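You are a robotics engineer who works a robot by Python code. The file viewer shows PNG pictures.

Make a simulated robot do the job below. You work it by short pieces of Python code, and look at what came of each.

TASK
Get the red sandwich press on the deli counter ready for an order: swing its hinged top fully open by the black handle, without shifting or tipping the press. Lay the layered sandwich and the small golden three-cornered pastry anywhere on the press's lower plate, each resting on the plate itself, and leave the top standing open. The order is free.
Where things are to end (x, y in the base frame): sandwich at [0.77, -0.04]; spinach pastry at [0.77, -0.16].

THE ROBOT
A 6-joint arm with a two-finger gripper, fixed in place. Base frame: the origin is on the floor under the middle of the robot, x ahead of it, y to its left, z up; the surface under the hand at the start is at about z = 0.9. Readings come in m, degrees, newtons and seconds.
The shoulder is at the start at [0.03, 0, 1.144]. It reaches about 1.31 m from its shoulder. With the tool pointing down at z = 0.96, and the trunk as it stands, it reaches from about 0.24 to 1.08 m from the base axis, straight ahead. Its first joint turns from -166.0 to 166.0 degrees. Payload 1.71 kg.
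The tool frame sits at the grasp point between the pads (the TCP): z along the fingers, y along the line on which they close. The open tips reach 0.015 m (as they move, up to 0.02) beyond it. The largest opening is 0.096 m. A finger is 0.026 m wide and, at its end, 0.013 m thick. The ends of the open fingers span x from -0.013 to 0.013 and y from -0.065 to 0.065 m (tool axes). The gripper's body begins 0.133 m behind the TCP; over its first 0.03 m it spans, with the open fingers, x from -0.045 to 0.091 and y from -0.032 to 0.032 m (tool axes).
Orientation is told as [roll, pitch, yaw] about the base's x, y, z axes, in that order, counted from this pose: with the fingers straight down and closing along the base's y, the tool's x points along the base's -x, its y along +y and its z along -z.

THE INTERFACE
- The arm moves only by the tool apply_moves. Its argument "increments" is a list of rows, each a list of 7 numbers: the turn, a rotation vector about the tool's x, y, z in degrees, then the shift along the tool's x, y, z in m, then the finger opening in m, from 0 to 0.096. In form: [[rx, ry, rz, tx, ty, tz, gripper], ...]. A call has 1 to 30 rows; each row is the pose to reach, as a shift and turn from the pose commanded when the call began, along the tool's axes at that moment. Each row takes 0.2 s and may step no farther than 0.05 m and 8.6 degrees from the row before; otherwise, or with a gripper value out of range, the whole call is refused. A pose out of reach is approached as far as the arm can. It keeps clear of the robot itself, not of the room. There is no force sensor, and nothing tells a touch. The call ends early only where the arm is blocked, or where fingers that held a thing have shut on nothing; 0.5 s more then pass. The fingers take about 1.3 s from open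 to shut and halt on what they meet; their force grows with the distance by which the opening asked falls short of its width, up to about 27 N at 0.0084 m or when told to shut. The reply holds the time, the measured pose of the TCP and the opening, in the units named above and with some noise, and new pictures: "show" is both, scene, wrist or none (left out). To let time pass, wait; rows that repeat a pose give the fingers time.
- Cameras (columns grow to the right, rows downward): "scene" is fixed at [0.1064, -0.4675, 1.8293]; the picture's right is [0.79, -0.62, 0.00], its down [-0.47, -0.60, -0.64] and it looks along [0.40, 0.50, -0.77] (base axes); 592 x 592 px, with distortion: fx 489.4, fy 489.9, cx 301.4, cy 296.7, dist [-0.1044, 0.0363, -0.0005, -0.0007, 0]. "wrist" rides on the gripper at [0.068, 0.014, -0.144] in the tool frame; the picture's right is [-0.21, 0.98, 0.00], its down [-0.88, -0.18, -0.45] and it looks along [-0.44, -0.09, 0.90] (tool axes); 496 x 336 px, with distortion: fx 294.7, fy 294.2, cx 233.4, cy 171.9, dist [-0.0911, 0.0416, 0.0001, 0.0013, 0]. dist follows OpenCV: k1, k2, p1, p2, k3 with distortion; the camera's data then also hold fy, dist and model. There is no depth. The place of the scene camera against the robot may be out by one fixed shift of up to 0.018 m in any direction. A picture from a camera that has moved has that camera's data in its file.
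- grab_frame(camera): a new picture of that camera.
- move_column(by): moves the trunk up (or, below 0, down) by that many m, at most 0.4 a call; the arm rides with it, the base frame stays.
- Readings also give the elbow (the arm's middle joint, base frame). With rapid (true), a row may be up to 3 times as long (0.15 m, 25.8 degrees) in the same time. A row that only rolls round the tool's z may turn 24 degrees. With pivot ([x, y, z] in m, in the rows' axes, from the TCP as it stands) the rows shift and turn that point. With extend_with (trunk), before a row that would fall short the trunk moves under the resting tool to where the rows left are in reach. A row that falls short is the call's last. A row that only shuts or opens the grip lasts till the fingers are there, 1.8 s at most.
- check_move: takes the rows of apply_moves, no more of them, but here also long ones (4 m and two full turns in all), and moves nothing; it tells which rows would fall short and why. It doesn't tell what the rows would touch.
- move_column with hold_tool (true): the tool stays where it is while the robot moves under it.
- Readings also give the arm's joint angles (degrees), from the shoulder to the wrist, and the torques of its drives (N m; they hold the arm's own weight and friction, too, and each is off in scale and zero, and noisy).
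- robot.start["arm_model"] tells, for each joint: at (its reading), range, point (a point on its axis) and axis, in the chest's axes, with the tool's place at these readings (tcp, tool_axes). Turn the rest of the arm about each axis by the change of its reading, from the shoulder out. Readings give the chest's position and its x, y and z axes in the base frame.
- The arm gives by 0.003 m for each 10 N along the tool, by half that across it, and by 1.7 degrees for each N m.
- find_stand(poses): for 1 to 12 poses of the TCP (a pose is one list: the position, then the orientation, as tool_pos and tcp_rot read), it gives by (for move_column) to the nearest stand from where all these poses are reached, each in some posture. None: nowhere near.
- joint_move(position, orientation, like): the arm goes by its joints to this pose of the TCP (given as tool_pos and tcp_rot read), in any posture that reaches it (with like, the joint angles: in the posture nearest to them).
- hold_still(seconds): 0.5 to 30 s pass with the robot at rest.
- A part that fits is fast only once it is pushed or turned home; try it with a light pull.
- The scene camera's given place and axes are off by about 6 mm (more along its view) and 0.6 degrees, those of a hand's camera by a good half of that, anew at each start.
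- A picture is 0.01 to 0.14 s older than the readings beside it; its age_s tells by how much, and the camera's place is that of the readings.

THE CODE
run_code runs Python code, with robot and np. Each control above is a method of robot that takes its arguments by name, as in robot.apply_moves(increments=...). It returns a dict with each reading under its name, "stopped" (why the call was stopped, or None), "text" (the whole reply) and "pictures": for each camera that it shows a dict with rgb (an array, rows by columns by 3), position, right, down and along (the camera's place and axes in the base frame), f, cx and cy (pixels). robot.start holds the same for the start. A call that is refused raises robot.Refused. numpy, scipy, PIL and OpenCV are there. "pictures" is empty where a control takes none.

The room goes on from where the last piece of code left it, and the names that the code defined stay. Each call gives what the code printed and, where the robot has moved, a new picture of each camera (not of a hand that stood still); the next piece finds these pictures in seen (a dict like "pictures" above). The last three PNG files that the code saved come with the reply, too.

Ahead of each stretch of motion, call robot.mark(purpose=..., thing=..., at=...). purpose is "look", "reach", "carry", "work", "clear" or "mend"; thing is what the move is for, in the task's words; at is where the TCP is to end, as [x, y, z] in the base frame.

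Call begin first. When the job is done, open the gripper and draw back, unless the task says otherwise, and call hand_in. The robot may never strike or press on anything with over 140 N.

Request:
begin()

```text
The code runs in /workdir/runs/start0.
t: 0.0
tool_pos: [0.3949, 0.2583, 1.4338]
tcp_rot: [0.1, 0.1, -0.1]
opening: 0.096
joint angles: [-37.3, -15.0, 0.0, 81.8, -0.4, 89.3, 37.3]
joint torques: [-0.37, -9.6, -0.71, -18.56, -0.04, 0.09, 0.04]
elbow: [-0.0747, -0.0824, 1.6272]
trunk travel left (down, up): [-0.311, 0.079]
chest position: [0.0171, -0.001, 1.1427]
chest axes: [[0.9999, 0.0, -0.0155], [0.0, 1.0, 0.0], [0.0155, 0.0, 0.9999]]
at 0 s; pictures: scene, wrist
```

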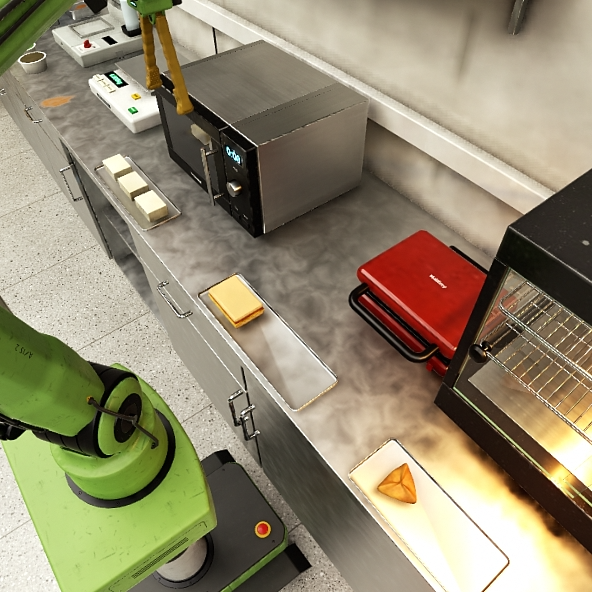

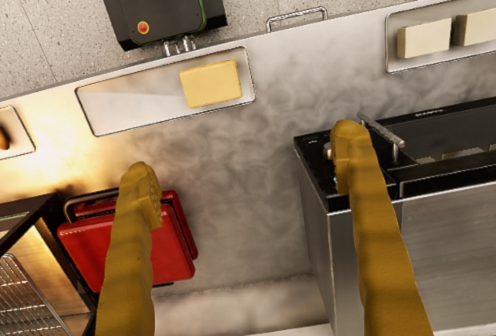

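```python
import cv2, json
from PIL import Image
S=robot.start
for k,v in S.items():
    if k!='pictures': print(k,':',v)
for c,p in S['pictures'].items():
    print(c,{k:(v if k!='rgb' else v.shape) for k,v in p.items()})
sc=S['pictures']['scene']; wr=S['pictures']['wrist']
def crop(p,box,s,name):
    im=Image.fromarray(p['rgb'] if isinstance(p,dict) else p).crop(box)
    im=im.resize((int(im.width*s),int(im.height*s)),Image.BICUBIC); im.save(name)
crop(sc,(330,200,530,410),5,'a.png')
crop(wr,(0,0,496,336),2.5,'b.png')
crop(sc,(0,0,592,592),2,'c.png')
```

```text
stopped : None
text : t: 0.0
tool_pos: [0.3949, 0.2583, 1.4338]
tcp_rot: [0.1, 0.1, -0.1]
opening: 0.096
joint angles: [-37.3, -15.0, 0.0, 81.8, -0.4, 89.3, 37.3]
joint torques: [-0.37, -9.6, -0.71, -18.56, -0.04, 0.09, 0.04]
elbow: [-0.0747, -0.0824, 1.6272]
trunk travel left (down, up): [-0.311, 0.079]
chest position: [0.0171, -0.001, 1.1427]
chest axes: [[0.9999, 0.0, -0.0155], [0.0, 1.0, 0.0], [0.0155, 0.0, 0.9999]]
t : 0.0
tool_pos : [0.3949, 0.2583, 1.4338]
tcp_rot : [0.1, 0.1, -0.1]
opening : 0.096
joint angles : [-37.3, -15.0, 0.0, 81.8, -0.4, 89.3, 37.3]
joint torques : [-0.37, -9.6, -0.71, -18.56, -0.04, 0.09, 0.04]
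elbow : [-0.0747, -0.0824, 1.6272]
trunk travel left (down, up) : [-0.311, 0.079]
chest position : [0.0171, -0.001, 1.1427]
chest axes : [[0.9999, 0.0, -0.0155], [0.0, 1.0, 0.0], [0.0155, 0.0, 0.9999]]
arm_model : {'at': [-37.34, -15.03, 0.0, 81.85, -0.44, 89.29, 37.33], 'range': [[-164.0, 164.0], [-52.0, 84.0], [0.0, 0.0], [28.0, 167.0], [-164.0, 164.0], [-115.0, 115.0], [-172.0, 172.0]], 'point': [[0.015, 0.0, -0.1774], [0.0122, 0.0, 0.0006], [-0.0209, -0.0236, 0.1448], [-0.0982, -0.0786, 0.4811], [0.2634, 0.1981, 0.5521], [0.3429, 0.2587, 0.5533], [0.3449, 0.2588, 0.4883]], 'axis': [[0.0155, 0.0, -0.9999], [0.0, 0.0, 0.0], [0.0, 0.0, 0.0], [0.0, 0.0, 0.0], [0.795, 0.6065, 0.0124], [-0.6063, 0.795, -0.017], [0.03, 0.0015, -0.9996]], 'slides': [False, False, False, False, False, False, False], 'tcp': [0.3505, 0.2591, 0.3014], 'tool_axes': [[-0.9996, -0.0003, -0.03], [-0.0003, 1.0, 0.0015], [0.03, 0.0015, -0.9996]]}
scene {'position': array([ 0.1064, -0.4675,  1.8293]), 'right': array([ 0.7864, -0.6177,  0.    ]), 'down': array([-0.4743, -0.6039, -0.6406]), 'along': array([ 0.3957,  0.5038, -0.7679]), 'f': 489.4, 'cx': 301.4, 'cy': 296.7, 'fy': 489.9, 'dist': array([-0.1044,  0.0363, -0.0005, -0.0007,  0.    ]), 'model': 'radial', 'age_s': 0.029, 'rgb': (592, 592, 3)}
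wrist {'position': array([0.3286, 0.2722, 1.5785]), 'right': array([2.053e-01, 9.787e-01, 3.000e-04]), 'down': array([ 0.8769, -0.1841,  0.444 ]), 'along': array([ 0.4346, -0.0909, -0.8961]), 'f': 294.7, 'cx': 233.4, 'cy': 171.9, 'fy': 294.2, 'dist': array([-0.0911,  0.0416,  0.0001,  0.0013,  0.    ]), 'model': 'radial', 'age_s': 0.048, 'rgb': (336, 496, 3)}
at 0 s; pictures: a.png, b.png, c.png
```

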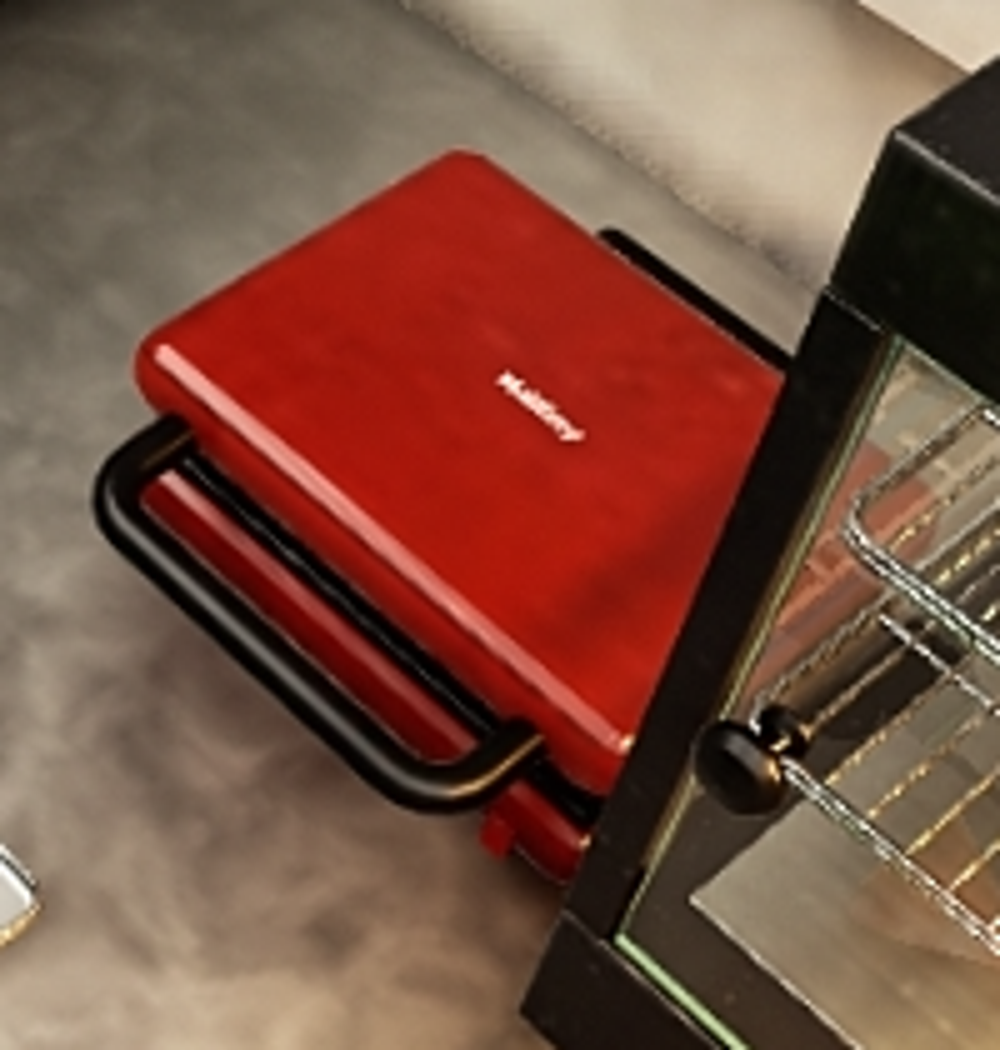

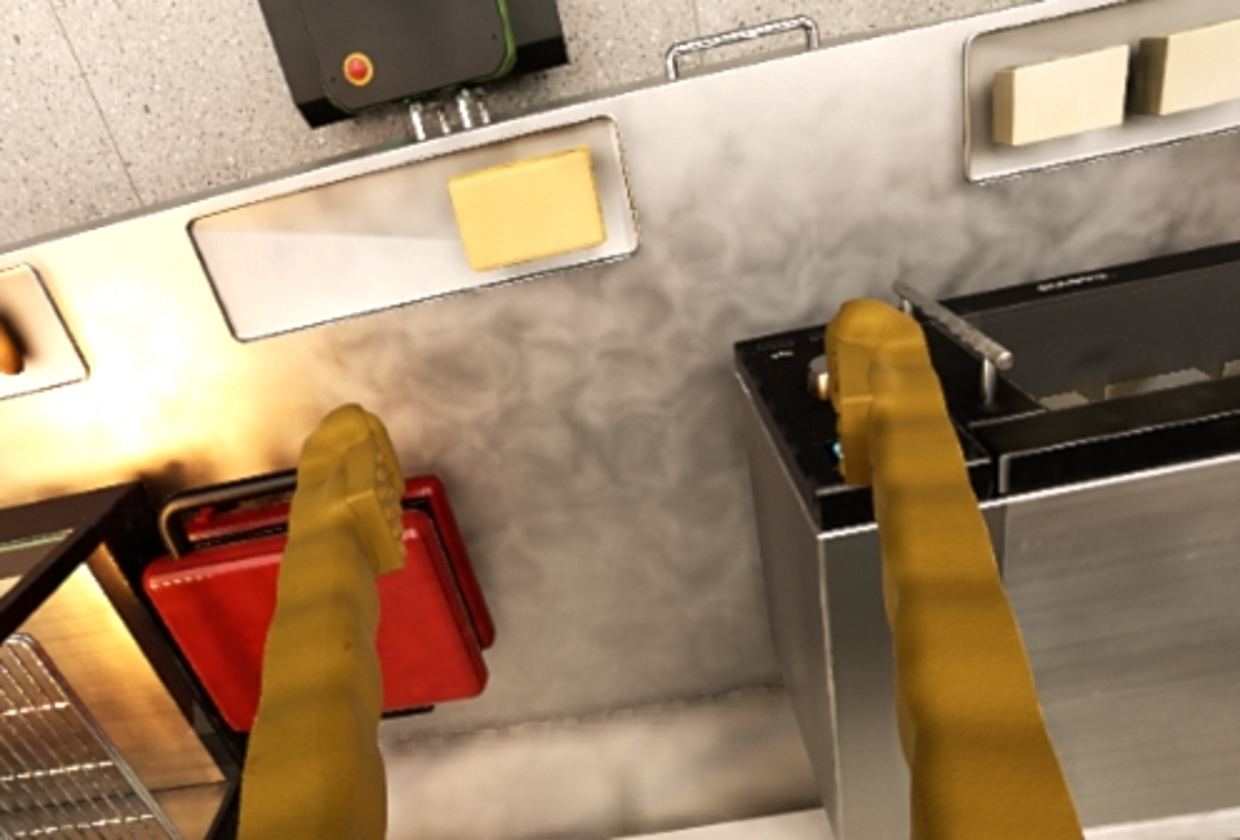

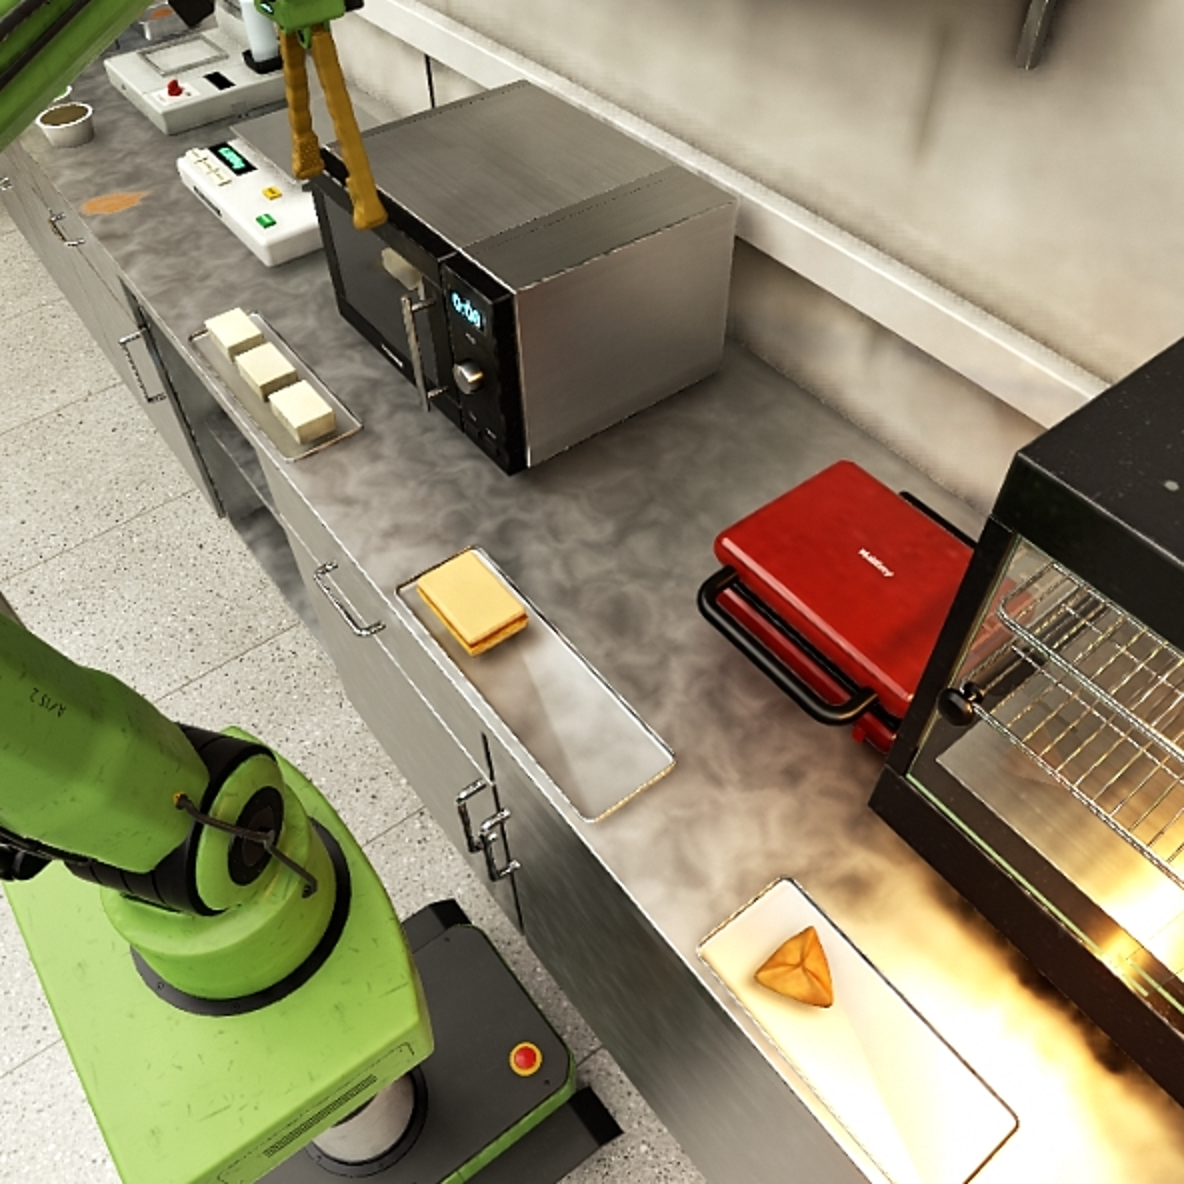

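```python
from scipy.spatial.transform import Rotation as Rot
np.set_printoptions(precision=4,suppress=True)
def Kof(p): return np.array([[p['f'],0,p['cx']],[0,p['fy'],p['cy']],[0,0,1.]])
def Rof(p):
    M=np.array([p['right'],p['down'],p['along']]).T
    u,s,vt=np.linalg.svd(M); return u@vt
def ray(p,uv):
    n=cv2.undistortPointsIter(np.array([[uv]],float),Kof(p),np.array(p['dist'],float),None,None,(3,100,1e-10))[0,0]
    d=Rof(p)@np.array([n[0],n[1],1]); return np.array(p['position'],float),d/np.linalg.norm(d)
def onz(p,uv,z):
    o,d=ray(p,uv); return o+d*(z-o[2])/d[2]
def onax(p,uv,ax,z):
    o,d=ray(p,uv); return o+d*(z-o[ax])/d[ax]
def proj(p,X):
    X=np.atleast_2d(np.array(X,float)); Xc=(X-p['position'])@Rof(p)
    return cv2.projectPoints(Xc,np.zeros(3),np.zeros(3),Kof(p),np.array(p['dist'],float))[0][:,0]
def tri(*obs):
    A=np.zeros((3,3));b=np.zeros(3);rs=[]
    for p,uv in obs:
        o,d=ray(p,uv);M=np.eye(3)-np.outer(d,d);A+=M;b+=M@o;rs.append((o,M))
    X=np.linalg.solve(A,b); return X,[round(float(np.linalg.norm(M@(X-o))),4) for o,M in rs]
def zoom(p,box,s,name,pts=None,lines=None,gamma=1,step=10):
    a=p['rgb'][box[1]:box[3],box[0]:box[2]]
    if gamma!=1: a=(255*(a/255.)**gamma).astype(np.uint8)
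    im=cv2.resize(a,None,fx=s,fy=s,interpolation=cv2.INTER_CUBIC).copy()
    T=lambda uv:(int(round((uv[0]-box[0]+.5)*s)),int(round((uv[1]-box[1]+.5)*s)))
    for u in range(-(-box[0]//step)*step,box[2],step):
        x=T((u,0))[0]; cv2.line(im,(x,0),(x,8),(0,255,255),1); cv2.putText(im,str(u),(x-12,20),0,0.38,(0,255,255),1)
        for v in range(-(-box[1]//step)*step,box[3],step): cv2.circle(im,T((u,v)),1,(0,255,255),-1)
    for v in range(-(-box[1]//step)*step,box[3],step):
        y=T((0,v))[1]; cv2.putText(im,str(v),(0,y+4),0,0.38,(0,255,255),1)
    if pts is not None:
        for uv in proj(p,pts): cv2.circle(im,T(uv),3,(0,255,0),1)
    for L in (lines or []):
        q=proj(p,L)
        for i in range(len(q)-1): cv2.line(im,T(q[i]),T(q[i+1]),(0,255,0),1,cv2.LINE_AA)
    Image.fromarray(im).save(name)
zoom(sc,(340,220,500,390),6,'a.png',gamma=.7)
zoom(wr,(40,175,210,305),6,'b.png',gamma=.7)
zoom(sc,(190,260,350,420),6,'c.png')
```

```text
at 0 s; pictures: a.png, b.png, c.png
```

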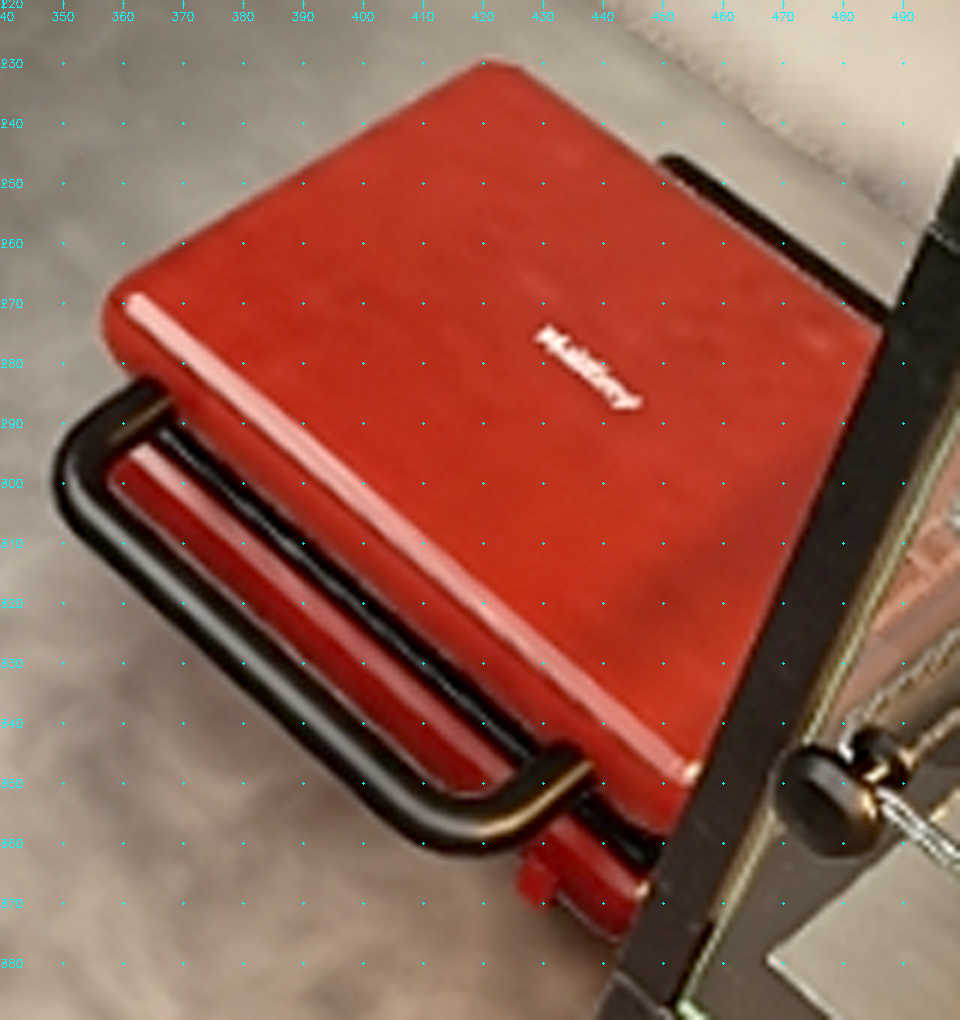

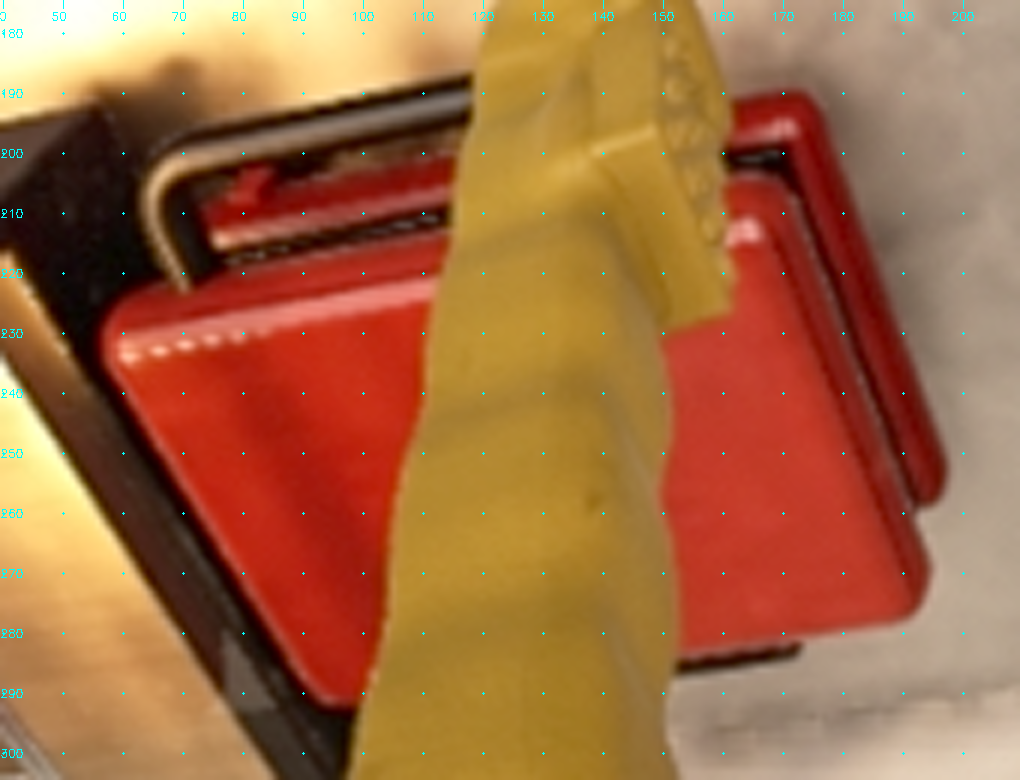

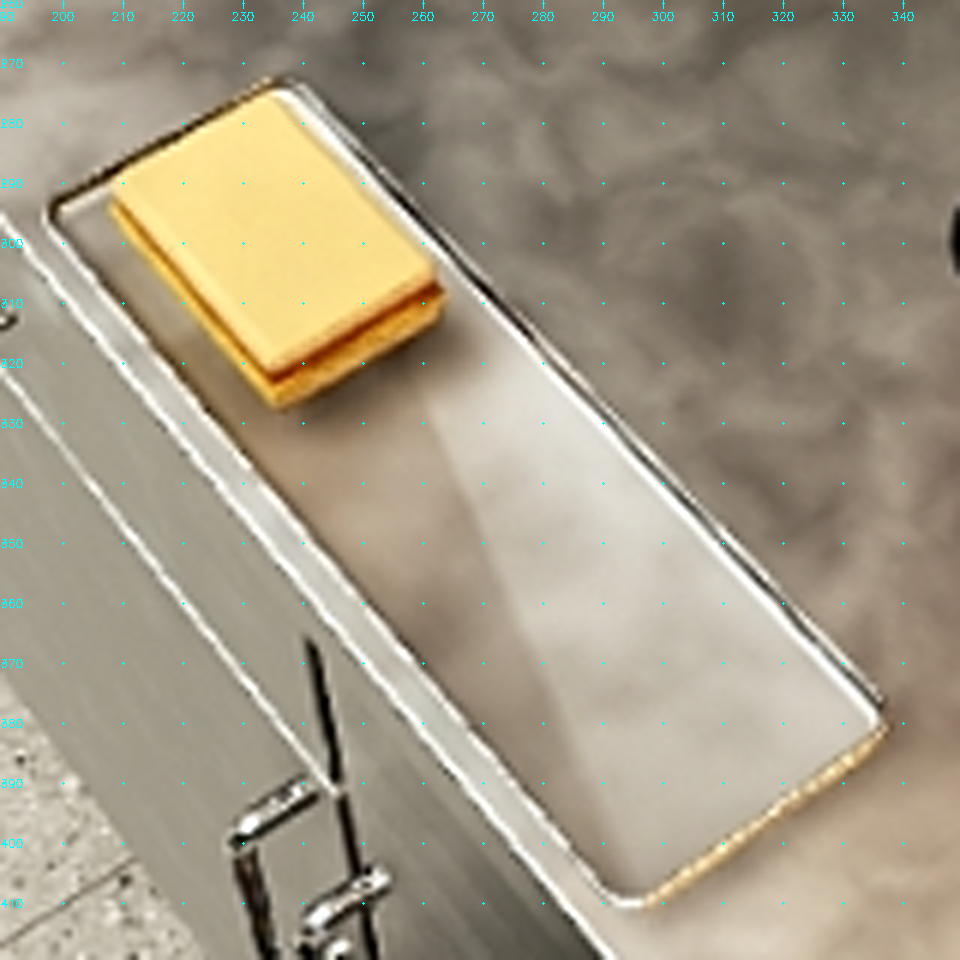

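```python
zoom(wr,(60,35,270,145),5,'a.png')
zoom(sc,(340,425,450,535),8,'b.png')
pairs={'tray near left':((197.5,294.5),(245,46.5)),'tray far left':((237.5,272),(254.5,100)),'tray far right':((337.5,379.5),(95,136)),'tray near right':((294,411.5),(75.5,89)),
'sand NL':((208,290),(235,59)),'sand FL':((234.5,275),(241.5,96)),'sand FR':((262,304),(190,108)),'sand NR':((234.5,320),(179.5,73)),
'lid FL hl':((361.5,270),(164,213)),'lid FR hl':((454,348),(60.5,233.5)),'lid BL':((422,230),(192,276)),'handle root R':((434.5,346.5),(72,221)),'handle cornerR':((415,357),(68,202)),'hinge L':((451,246),(172.5,283)),'tab':((429,367),(82,204)),
'mw bottom':((256,237),(294,138)),'mw top':((257.5,146),(328,214)),'estop':((263,529),(143,27.5)),'warmer bottom':((434,403),(56,192.5)),'tray2 FL':((392.5,438),(34.5,150)),'tray2 NL':((348.5,474),(12,105.5))}
for k,(a,b) in pairs.items(): print(k,*tri((sc,a),(wr,b)))
```

```text
tray near left [0.3721 0.2871 0.9266] [0.006, 0.006]
tray far left [0.4871 0.2866 0.928 ] [0.0072, 0.0072]
tray far right [ 0.4885 -0.0997  0.923 ] [0.0038, 0.0038]
tray near right [ 0.3732 -0.1003  0.9201] [0.0023, 0.0023]
sand NL [0.3905 0.2621 0.9523] [0.0066, 0.0066]
sand FL [0.4658 0.2608 0.9543] [0.006, 0.006]
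sand FR [0.4679 0.1473 0.9519] [0.0053, 0.0053]
sand NR [0.3917 0.1459 0.9552] [0.0052, 0.0052]
lid FL hl [0.6723 0.0385 1.0229] [0.0037, 0.0037]
lid FR hl [ 0.6771 -0.2315  1.0231] [0.0015, 0.0015]
lid BL [0.8812 0.0461 1.0196] [0.0048, 0.0048]
handle root R [ 0.6587 -0.1992  1.0069] [0.0025, 0.0025]
handle cornerR [ 0.6109 -0.1897  1.0005] [0.0042, 0.0042]
hinge L [ 0.9171 -0.0232  0.998 ] [0.0042, 0.0042]
tab [ 0.6549 -0.2049  0.9372] [0.0043, 0.0043]
mw bottom [0.5953 0.3622 0.9269] [0.008, 0.008]
mw top [0.6275 0.3654 1.1921] [0.0058, 0.0058]
estop [ 0.2487 -0.0893  0.2669] [0.006, 0.006]
warmer bottom [ 0.6098 -0.2671  0.9252] [0.0012, 0.0012]
tray2 FL [ 0.4884 -0.2671  0.9224] [0.0028, 0.0028]
tray2 NL [ 0.3742 -0.2664  0.9204] [0.0025, 0.0025]
at 0 s; pictures: a.png, b.png
```

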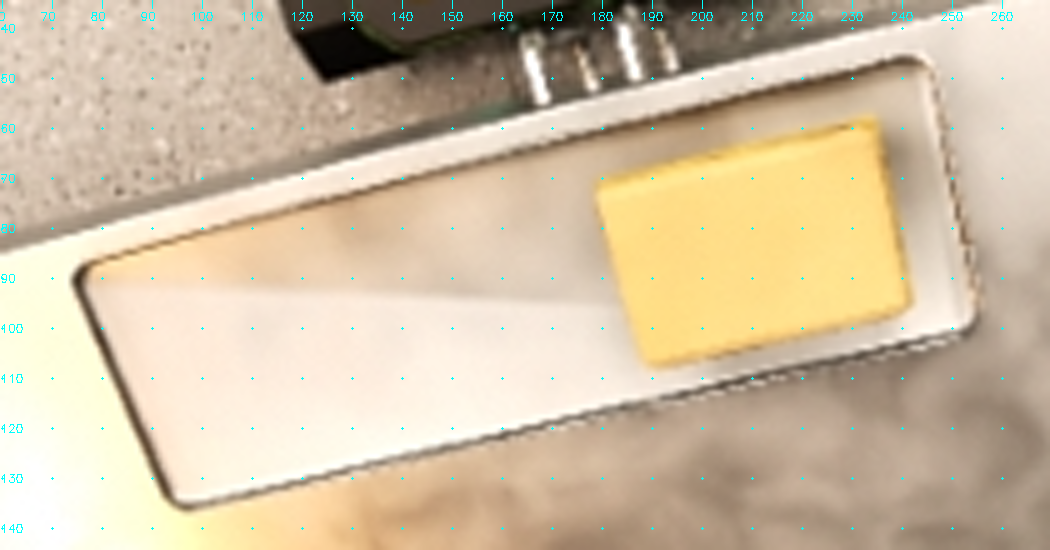

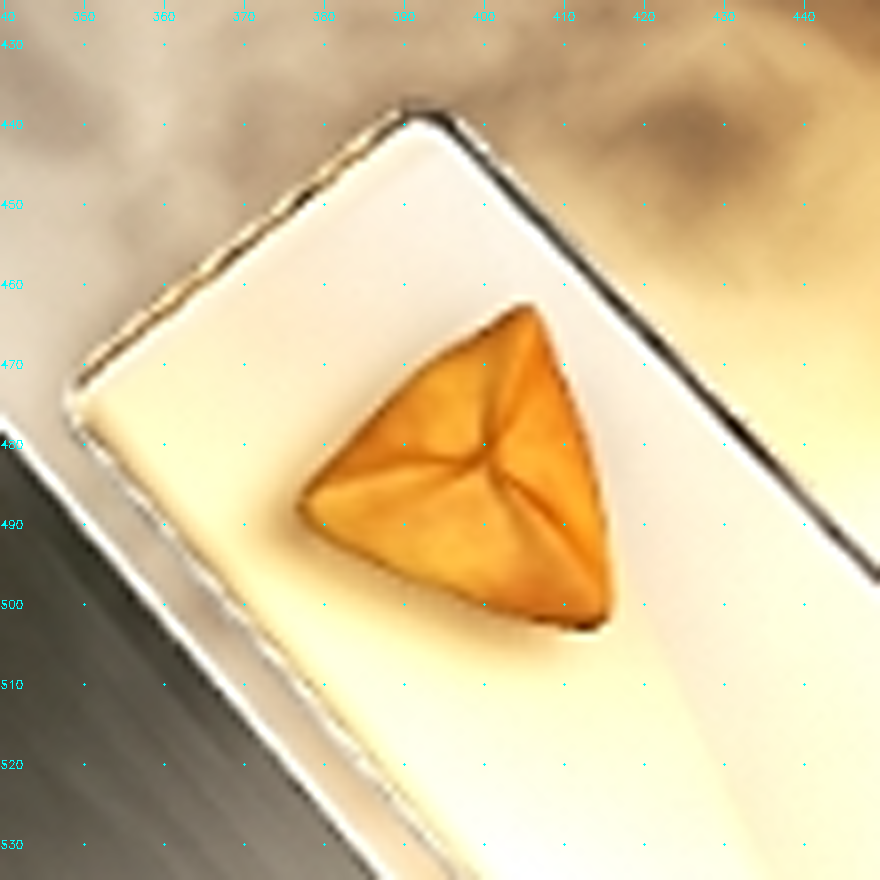

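```python
print('wall foot',onz(sc,(420,208),.915),onz(sc,(480,250),.915),onz(wr,(300,276),.915),onz(wr,(180,293),.915))
print('warmer top',onax(sc,(509,227),0,.61),onax(sc,(509,227),1,-.267),onax(sc,(591,170),1,-.267))
print('bracket',onax(sc,(514,34),0,1.06),onax(sc,(521,0),0,1.06),'rail',onax(sc,(450,135),0,1.05),onax(sc,(450,150),0,1.04))
for uv in [(377,488),(405.5,463),(414.5,502)]: print('pastry',onz(sc,uv,.925))
def Rt(phi,psi=0):
    f=np.radians(phi); z=np.array([np.cos(f),0,-np.sin(f)]); x=np.array([0,1.,0]); y=np.cross(z,x)
    return np.array([x,y,z]).T@Rot.from_euler('y',-psi,degrees=True).as_matrix()
R00=np.diag([-1.,1,-1])
def rpy2R(r): return Rot.from_euler('xyz',r,degrees=True).as_matrix()@R00
def R2rpy(R): return Rot.from_matrix(R@R00.T).as_euler('xyz',degrees=True)
def arm(P,R,dz=0):
    W=np.array(P)-.252*R[:,2]; sh=np.array([.03,0,1.144+dz]); d=W-sh; D=np.linalg.norm(d); yaw=np.arctan2(d[1],d[0]); el=np.arcsin(d[2]/D)
    a=np.arccos((.56**2+D*D-.25)/(2*.56*D)); e=el-a
    f=np.array([np.cos(e)*np.cos(yaw),np.cos(e)*np.sin(yaw),np.sin(e)]); n=np.array([-np.sin(yaw),np.cos(yaw),0]); dn=np.cross(n,f)
    z=R[:,2]; b=np.arccos((.25+D*D-.56**2)/D)
    return np.round(np.degrees([-yaw,np.pi/2-el-b,np.arccos((.25+.56**2-D*D)/.56),np.arctan2(z@n,z@dn),np.arccos(z@f)]),0),W
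print(arm(S['tool_pos'],rpy2R(S['tcp_rot'])))
for dz,psi in [(0,0),(0,25),(-.2,0)]:
    print(dz,psi)
    for th,phi in [(0,50),(20,50),(40,50),(60,55),(80,62),(105,70)]:
        t=np.radians(th+3); P=[.905-.3*np.cos(t),-.097,.985+.3*np.sin(t)]
        print('  ',th,phi,np.round(P,3),*arm(P,Rt(phi,psi),dz))
```

```text
wall foot [1.0545 0.1829 0.915 ] [ 1.0557 -0.0359  0.915 ] [1.0461 0.3327 0.915 ] [ 1.0426 -0.0538  0.915 ]
warmer top [ 0.61   -0.265   1.4073] [ 0.6051 -0.267   1.4114] [ 0.8153 -0.267   1.4108]
bracket [1.06   0.0576 1.4473] [1.06   0.0639 1.5095] rail [1.05   0.1412 1.1775] [1.04   0.1243 1.1474]
pastry [ 0.3989 -0.3206  0.925 ]
pastry [ 0.474  -0.3199  0.925 ]
pastry [ 0.4344 -0.3824  0.925 ]
(array([-35., -13.,  83.,   0.,  96.]), array([0.3953, 0.2579, 1.6858]))
0 0
   0 50 [ 0.605 -0.097  1.001] [ 13.  10.  47. 101.   9.] [ 0.4434 -0.097   1.1937]
   20 50 [ 0.629 -0.097  1.102] [13.  1. 53. 34. 15.] [ 0.4669 -0.097   1.2953]
   40 50 [ 0.686 -0.097  1.19 ] [11.  1. 63. 18. 24.] [ 0.5236 -0.097   1.3826]
   60 55 [ 0.769 -0.097  1.252] [ 9.  8. 80.  9. 37.] [ 0.6243 -0.097   1.4587]
   80 62 [ 0.868 -0.097  1.283] [  8.  21. 100.   5.  51.] [ 0.7501 -0.097   1.5053]
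   105 70 [ 0.998 -0.097  1.27 ] [  6.  41. 129.   2.  69.] [ 0.9115 -0.097   1.5071]
0 25
   0 50 [ 0.605 -0.097  1.001] [ -1.  12.  47. -99.  26.] [0.4586 0.0095 1.1757]
   20 50 [ 0.629 -0.097  1.102] [ -1.   3.  52. -71.  27.] [0.482  0.0095 1.2772]
   40 50 [ 0.686 -0.097  1.19 ] [ -1.   3.  63. -54.  32.] [0.5388 0.0095 1.3646]
   60 55 [ 0.769 -0.097  1.252] [ -1.  10.  79. -40.  42.] [0.6378 0.0095 1.4394]
   80 62 [ 0.868 -0.097  1.283] [ -1.  22.  99. -32.  54.] [0.7612 0.0095 1.4844]
   105 70 [ 0.998 -0.097  1.27 ] [ -1.  41. 128. -27.  69.] [0.9196 0.0095 1.4849]
-0.2 0
   0 50 [ 0.605 -0.097  1.001] [13. -9. 55. 19. 26.] [ 0.4434 -0.097   1.1937]
   20 50 [ 0.629 -0.097  1.102] [ 13. -11.  65.  13.  37.] [ 0.4669 -0.097   1.2953]
   40 50 [ 0.686 -0.097  1.19 ] [11. -6. 78. 10. 45.] [ 0.5236 -0.097   1.3826]
   60 55 [ 0.769 -0.097  1.252] [ 9.  5. 97.  6. 57.] [ 0.6243 -0.097   1.4587]
   80 62 [ 0.868 -0.097  1.283] [  8.  20. 120.   4.  72.] [ 0.7501 -0.097   1.5053]
   105 70 [ 0.998 -0.097  1.27 ] [  6.  49. 165.   2.  95.] [ 0.9115 -0.097   1.5071]
at 0 s; pictures: none, as the robot has not moved
```

```python
for th,phi in [(0,40),(20,42),(40,45),(60,50),(80,55),(110,58)]:
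    t=np.radians(th+3); P=[.905-.3*np.cos(t),-.097,.985+.3*np.sin(t)]
    print('  ',th,phi,np.round(P,3),*arm(P,Rt(phi,0),-.21))
robot.mark(purpose='reach',thing='black handle of the sandwich press',at=[0.607,-0.097,1.0])
r=robot.move_column(by=-0.21); print(r['text'])
zoom(sc,(440,0,592,100),6,'a.png',gamma=.6)
```

```text
0 40 [ 0.605 -0.097  1.001] [ 14. -12.  51.  40.  17.] [ 0.4124 -0.097   1.1627]
   20 42 [ 0.629 -0.097  1.102] [ 13. -14.  61.  21.  29.] [ 0.4416 -0.097   1.2708]
   40 45 [ 0.686 -0.097  1.19 ] [11. -8. 76. 13. 40.] [ 0.5074 -0.097   1.3678]
   60 50 [ 0.769 -0.097  1.252] [10.  3. 94.  8. 52.] [ 0.6068 -0.097   1.4453]
   80 55 [ 0.868 -0.097  1.283] [  8.  17. 115.   5.  63.] [ 0.7239 -0.097   1.4892]
   110 58 [ 1.022 -0.097  1.261] [  6.  41. 148.   4.  75.] [ 0.8887 -0.097   1.4749]
t: 3.1
tool_pos: [0.3953, 0.258, 1.2225]
tcp_rot: [0.1, 0.1, -0.1]
opening: 0.096
joint angles: [-36.9, -14.8, 0.0, 82.0, -0.4, 89.3, 36.9]
joint torques: [-1.96, -9.43, -0.25, -18.35, -0.26, 0.11, 0.12]
elbow: [-0.0722, -0.077, 1.418]
trunk travel left (down, up): [-0.101, 0.289]
chest position: [0.0144, -0.0009, 0.9346]
chest axes: [[0.9999, 0.0, -0.0155], [0.0, 1.0, 0.0], [0.0155, 0.0, 0.9999]]
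at 3 s; pictures: scene, wrist, a.png
```

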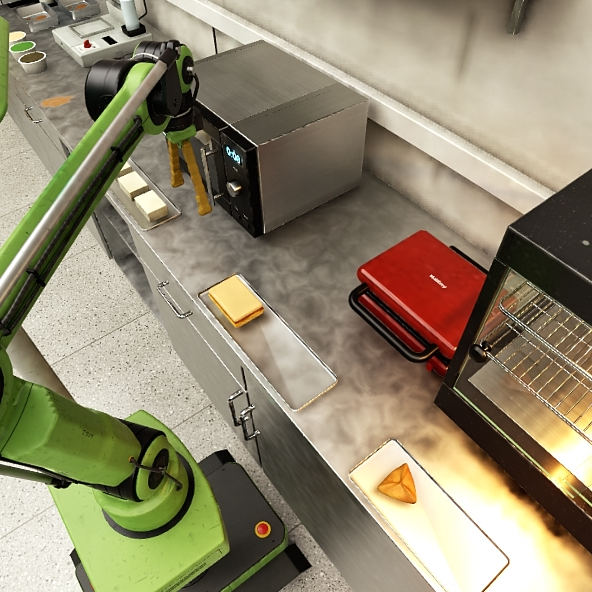

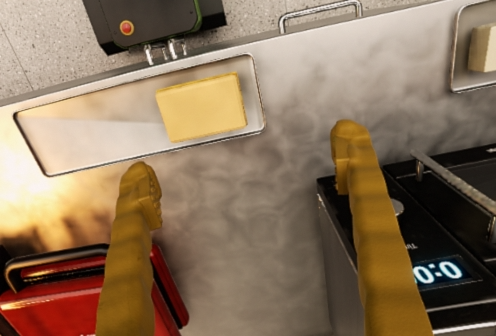

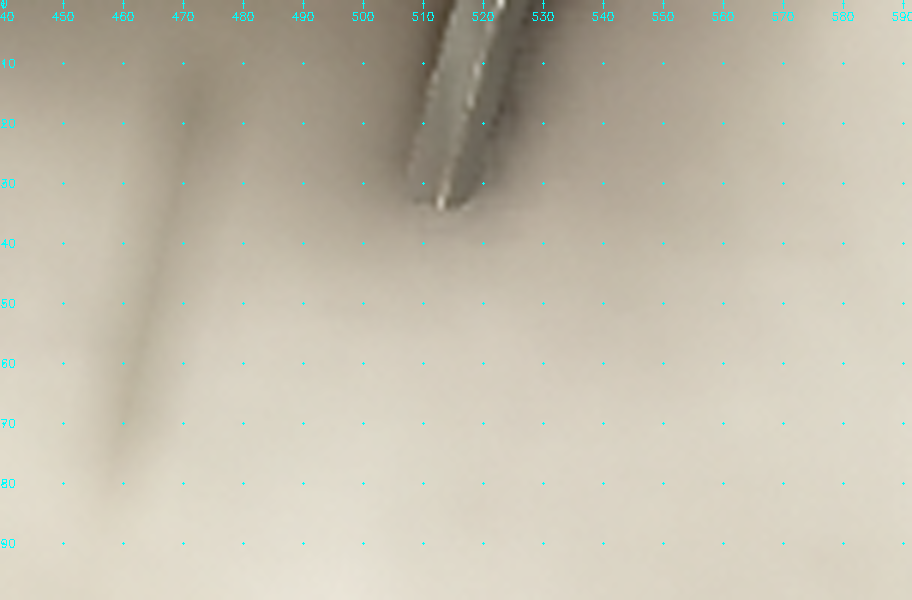

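```python
sc1,wr1=seen['scene'],seen['wrist']
cur={'P':np.array(r['tool_pos']),'R':rpy2R(r['tcp_rot']),'g':.096}
from scipy.spatial.transform import Slerp
from scipy.interpolate import CubicSpline, PchipInterpolator
def rows_of(poses):
    P0,R0=cur['P'],cur['R']
    return [list(map(float,[*Rot.from_matrix(R0.T@R).as_rotvec(degrees=True),*(R0.T@(np.array(P)-P0)),min(.096,max(0,g))])) for P,R,g in poses]
log=[]
def go(poses,show='none'):
    r=robot.apply_moves(increments=rows_of(poses),show=show)
    if r['stopped']: cur.update(P=np.array(r['tool_pos']),R=rpy2R(r['tcp_rot']),g=poses[-1][2])
    else: cur.update(P=np.array(poses[-1][0],float),R=poses[-1][1],g=poses[-1][2])
    print(r['text']); print('cmd',cur['P'],R2rpy(cur['R']),'err',np.array(r['tool_pos'])-cur['P']); log.append(r); return r
def path(wps,v=.04,w=7.,blend=.05,ease=True):
    """wps: list of (P,R,g); rounded corners, eased ends"""
    W=[(cur['P'],cur['R'],cur['g'])]+[(np.array(P,float),R,g) for P,R,g in wps]
    n=len(W); u=np.linspace(0,n-1,400*(n-1)+1)
    Ps=np.array([x[0] for x in W]); P=np.array([np.interp(u,range(n),Ps[:,k]) for k in range(3)]).T
    for i in range(1,n-1):
        la=np.linalg.norm(Ps[i]-Ps[i-1]); lb=np.linalg.norm(Ps[i+1]-Ps[i])
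        if la<1e-6 or lb<1e-6: continue
        a=min(.5,blend/la); b=min(.5,blend/lb); m=(u>=i-a)&(u<=i+b)
        t=np.interp(u[m],[i-a,i,i+b],[0,.5,1])[:,None]
        A=Ps[i]+(Ps[i-1]-Ps[i])*a; B=Ps[i]+(Ps[i+1]-Ps[i])*b
        P[m]=(1-t)**2*A+2*t*(1-t)*Ps[i]+t*t*B
    Rs=Slerp(range(n),Rot.from_matrix([x[1] for x in W]))(u); G=np.interp(u,range(n),[x[2] for x in W])
    c=np.maximum(np.linalg.norm(np.diff(P,axis=0),axis=1)/v,np.degrees((Rs[:-1].inv()*Rs[1:]).magnitude())/w)+1e-9
    C=np.r_[0,np.cumsum(c)]
    for N in range(1,200):
        k=np.arange(N); st=np.minimum(1,np.minimum((k+1)/2.2,(N-k)/3.2)) if ease else np.ones(N)
        if st.sum()>=C[-1]: break
    s=np.cumsum(st)/st.sum()*C[-1]; idx=np.minimum(np.searchsorted(C,s-1e-9),len(u)-1); idx[-1]=len(u)-1
    return [(P[i],Rs[int(i)].as_matrix(),G[i]) for i in idx]
ps=path([([0.505,0.02,1.095],Rt(42),.06)])
print(len(ps),robot.check_move(increments=rows_of(ps))['text'])
r=go(ps)
```

```text
16 every row is in reach
t: 7.7
tool_pos: [0.5031, 0.0203, 1.0974]
tcp_rot: [48.0, 0.1, -89.7]
opening: 0.0592
joint angles: [-4.2, -35.3, 0.0, 98.9, -4.5, 41.3, 95.9]
joint torques: [-1.06, 1.46, -0.29, -19.81, -0.08, -0.97, -0.02]
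elbow: [-0.257, -0.0217, 1.3408]
joints allow a turn about the tool's z of: [70.0, -270.0]
trunk travel left (down, up): [-0.101, 0.289]
chest position: [0.0143, -0.0009, 0.9344]
chest axes: [[0.9999, 0.0, -0.0155], [0.0, 1.0, 0.0], [0.0155, 0.0, 0.9999]]
cmd [0.505 0.02  1.095] [ 48.   0. -90.] err [-0.0019  0.0003  0.0024]
at 8 s; pictures: scene, wrist
```

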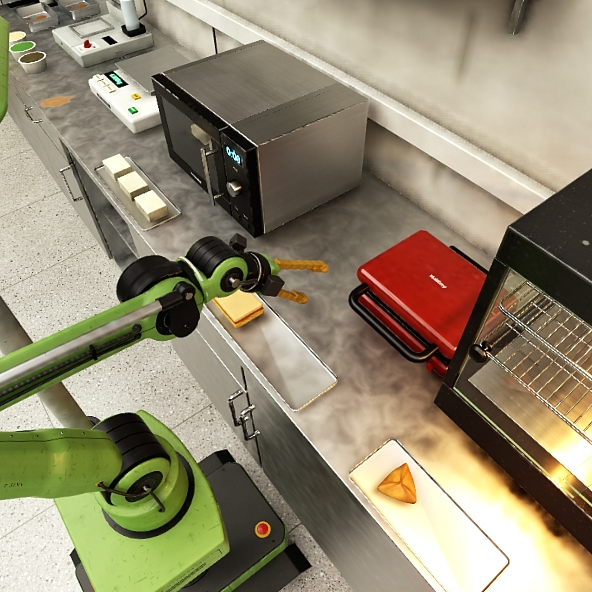

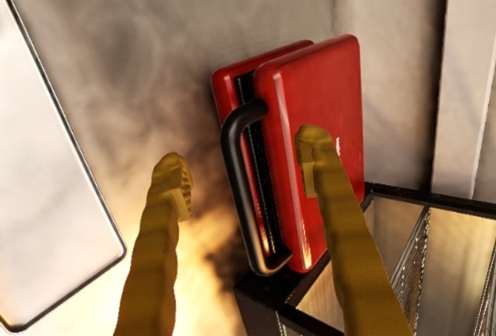

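```python
sc2,wr2=seen['scene'],seen['wrist']
g=robot.grab_frame(camera='wrist'); print(g['text']); print({k:v for k,v in wr2.items() if k!='rgb'})
zoom(wr2,(195,20,385,180),6,'a.png',gamma=.55)
zoom(wr2,(195,160,385,320),6,'b.png',gamma=.55)
zoom(wr1,(0,225,200,336),6,'c.png',gamma=.55)
```

```text
taken
{'position': array([0.4059, 0.0864, 1.2041]), 'right': array([ 0.6555, -0.2026,  0.7275]), 'down': array([-0.4496, -0.8787,  0.1605]), 'along': array([ 0.6067, -0.4323, -0.667 ]), 'f': 294.7, 'cx': 233.4, 'cy': 171.9, 'fy': 294.2, 'dist': array([-0.0911,  0.0416,  0.0001,  0.0013,  0.    ]), 'model': 'radial', 'age_s': 0.051}
at 8 s; pictures: a.png, b.png, c.png
```

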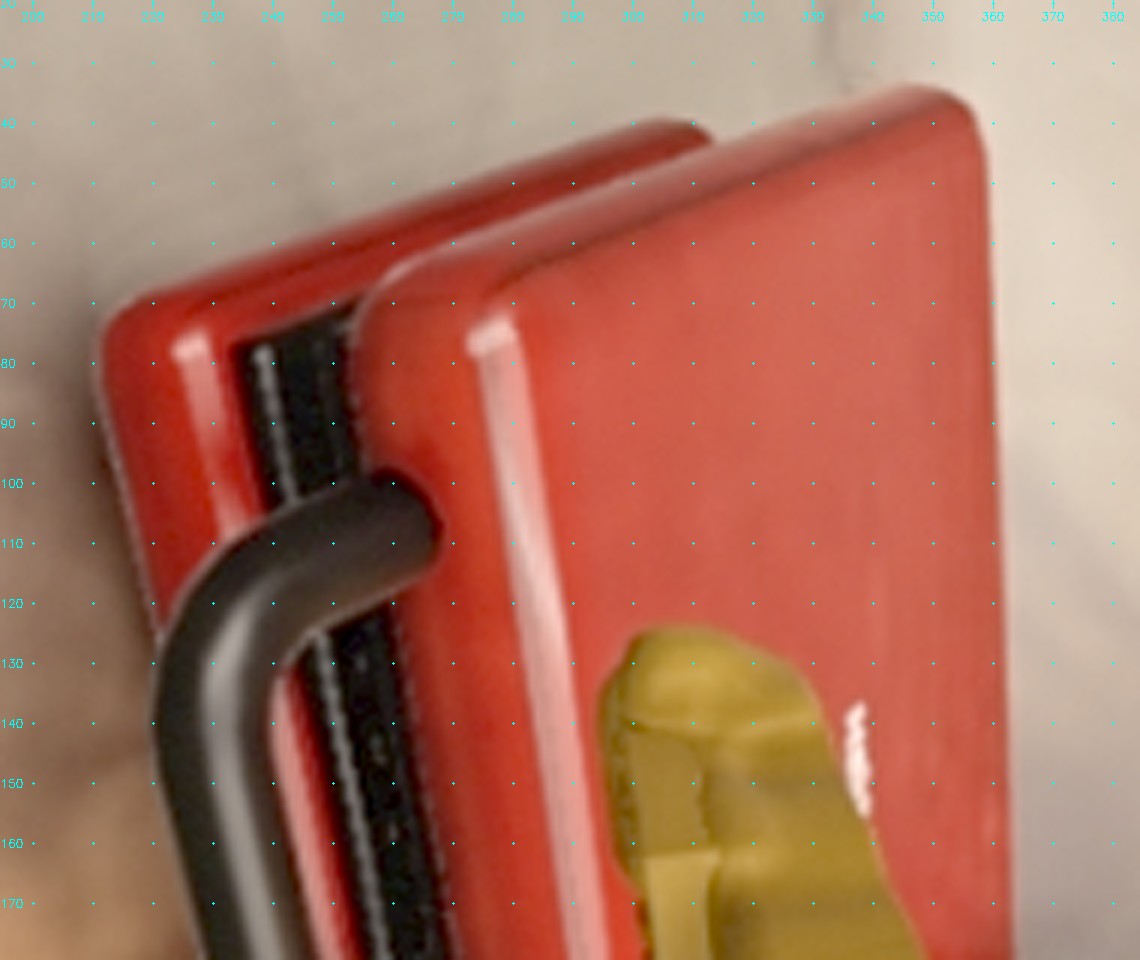

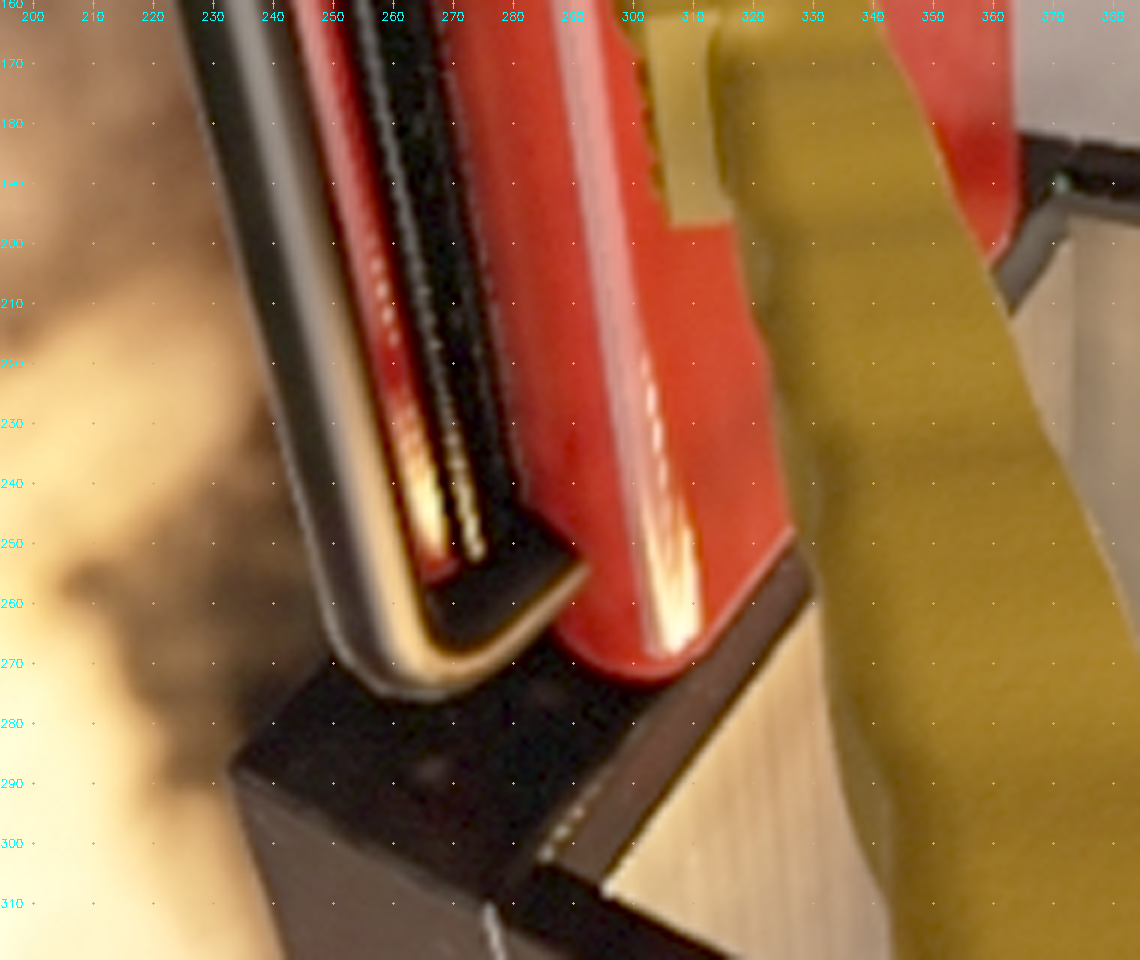

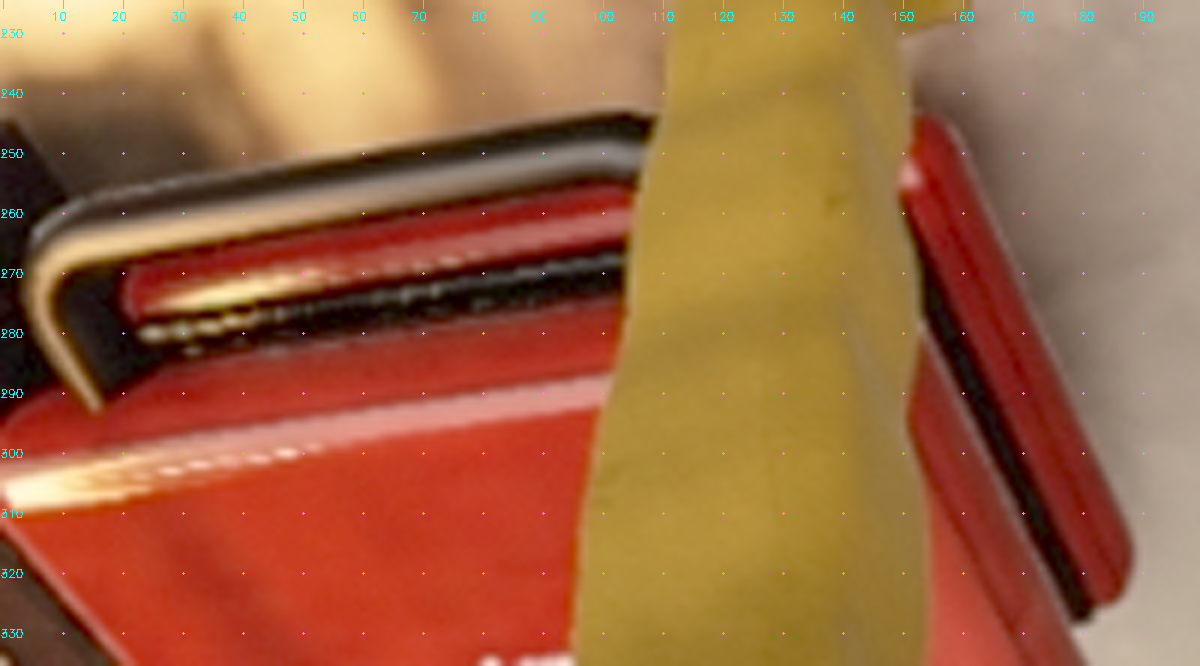

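```python
def tiles(items,name,h=12,s=10,cols=5,gamma=.7):
    ims=[]
    for lab,p,uv in items:
        a=np.pad(p['rgb'],((h+2,h+2),(h+2,h+2),(0,0))); u,v=int(round(uv[0])),int(round(uv[1]))
        t=a[v+2:v+2*h+3,u+2:u+2*h+3]; t=(255*(t/255.)**gamma).astype(np.uint8)
        t=cv2.resize(t,None,fx=s,fy=s,interpolation=cv2.INTER_CUBIC).copy()
        c=(int((uv[0]-u+h+.5)*s),int((uv[1]-v+h+.5)*s)); cv2.drawMarker(t,c,(0,255,0),0,20,1)
        cv2.putText(t,f'{lab} {uv[0]:.1f},{uv[1]:.1f}',(2,12),0,.45,(0,200,255),1); t[-1]=0;t[:,-1]=0; ims.append(t)
    while len(ims)%cols: ims.append(np.zeros_like(ims[0]))
    Image.fromarray(np.vstack([np.hstack(ims[i:i+cols]) for i in range(0,len(ims),cols)])).save(name)
V={'s':sc,'w0':wr,'w1':wr1,'w2':wr2}
OB={'tNL':{'s':(197.5,294.5),'w0':(245,46.5),'w1':(251,54)},'tFL':{'s':(237.5,272),'w0':(254.5,100),'w1':(264,130)},
'tFR':{'s':(337.5,379.5),'w0':(95,136),'w1':(47,176),'w2':(127,253)},'tNR':{'s':(294,411.5),'w0':(75.5,89),'w1':(13,114),'w2':(12,333)},
'wb':{'s':(434,403),'w0':(56,192.5),'w1':(1,244),'w2':(232.5,288)},'es':{'s':(263,529),'w0':(143,27.5),'w1':(126,28)},
'mwb':{'s':(256,237),'w0':(294,138),'w1':(317,179)},'logo':{'s':(429.5,275),'w2':(337,137)}}
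it=[(k+' '+c,V[c],uv) for k,o in OB.items() for c,uv in o.items()]
tiles(it[:14],'a.png'); tiles(it[14:],'b.png')
def fingerpts(r,op):
    P=np.array(r['tool_pos']);R=rpy2R(r['tcp_rot']); return [P+R@np.array([0,s*y,z]) for s in(-1,1) for y,z in[(op/2,0),(op/2+.008,.015)]]
zoom(sc2,(260,240,340,320),10,'c.png',pts=fingerpts(r,.0592))
```

```text
at 8 s; pictures: a.png, b.png, c.png
```

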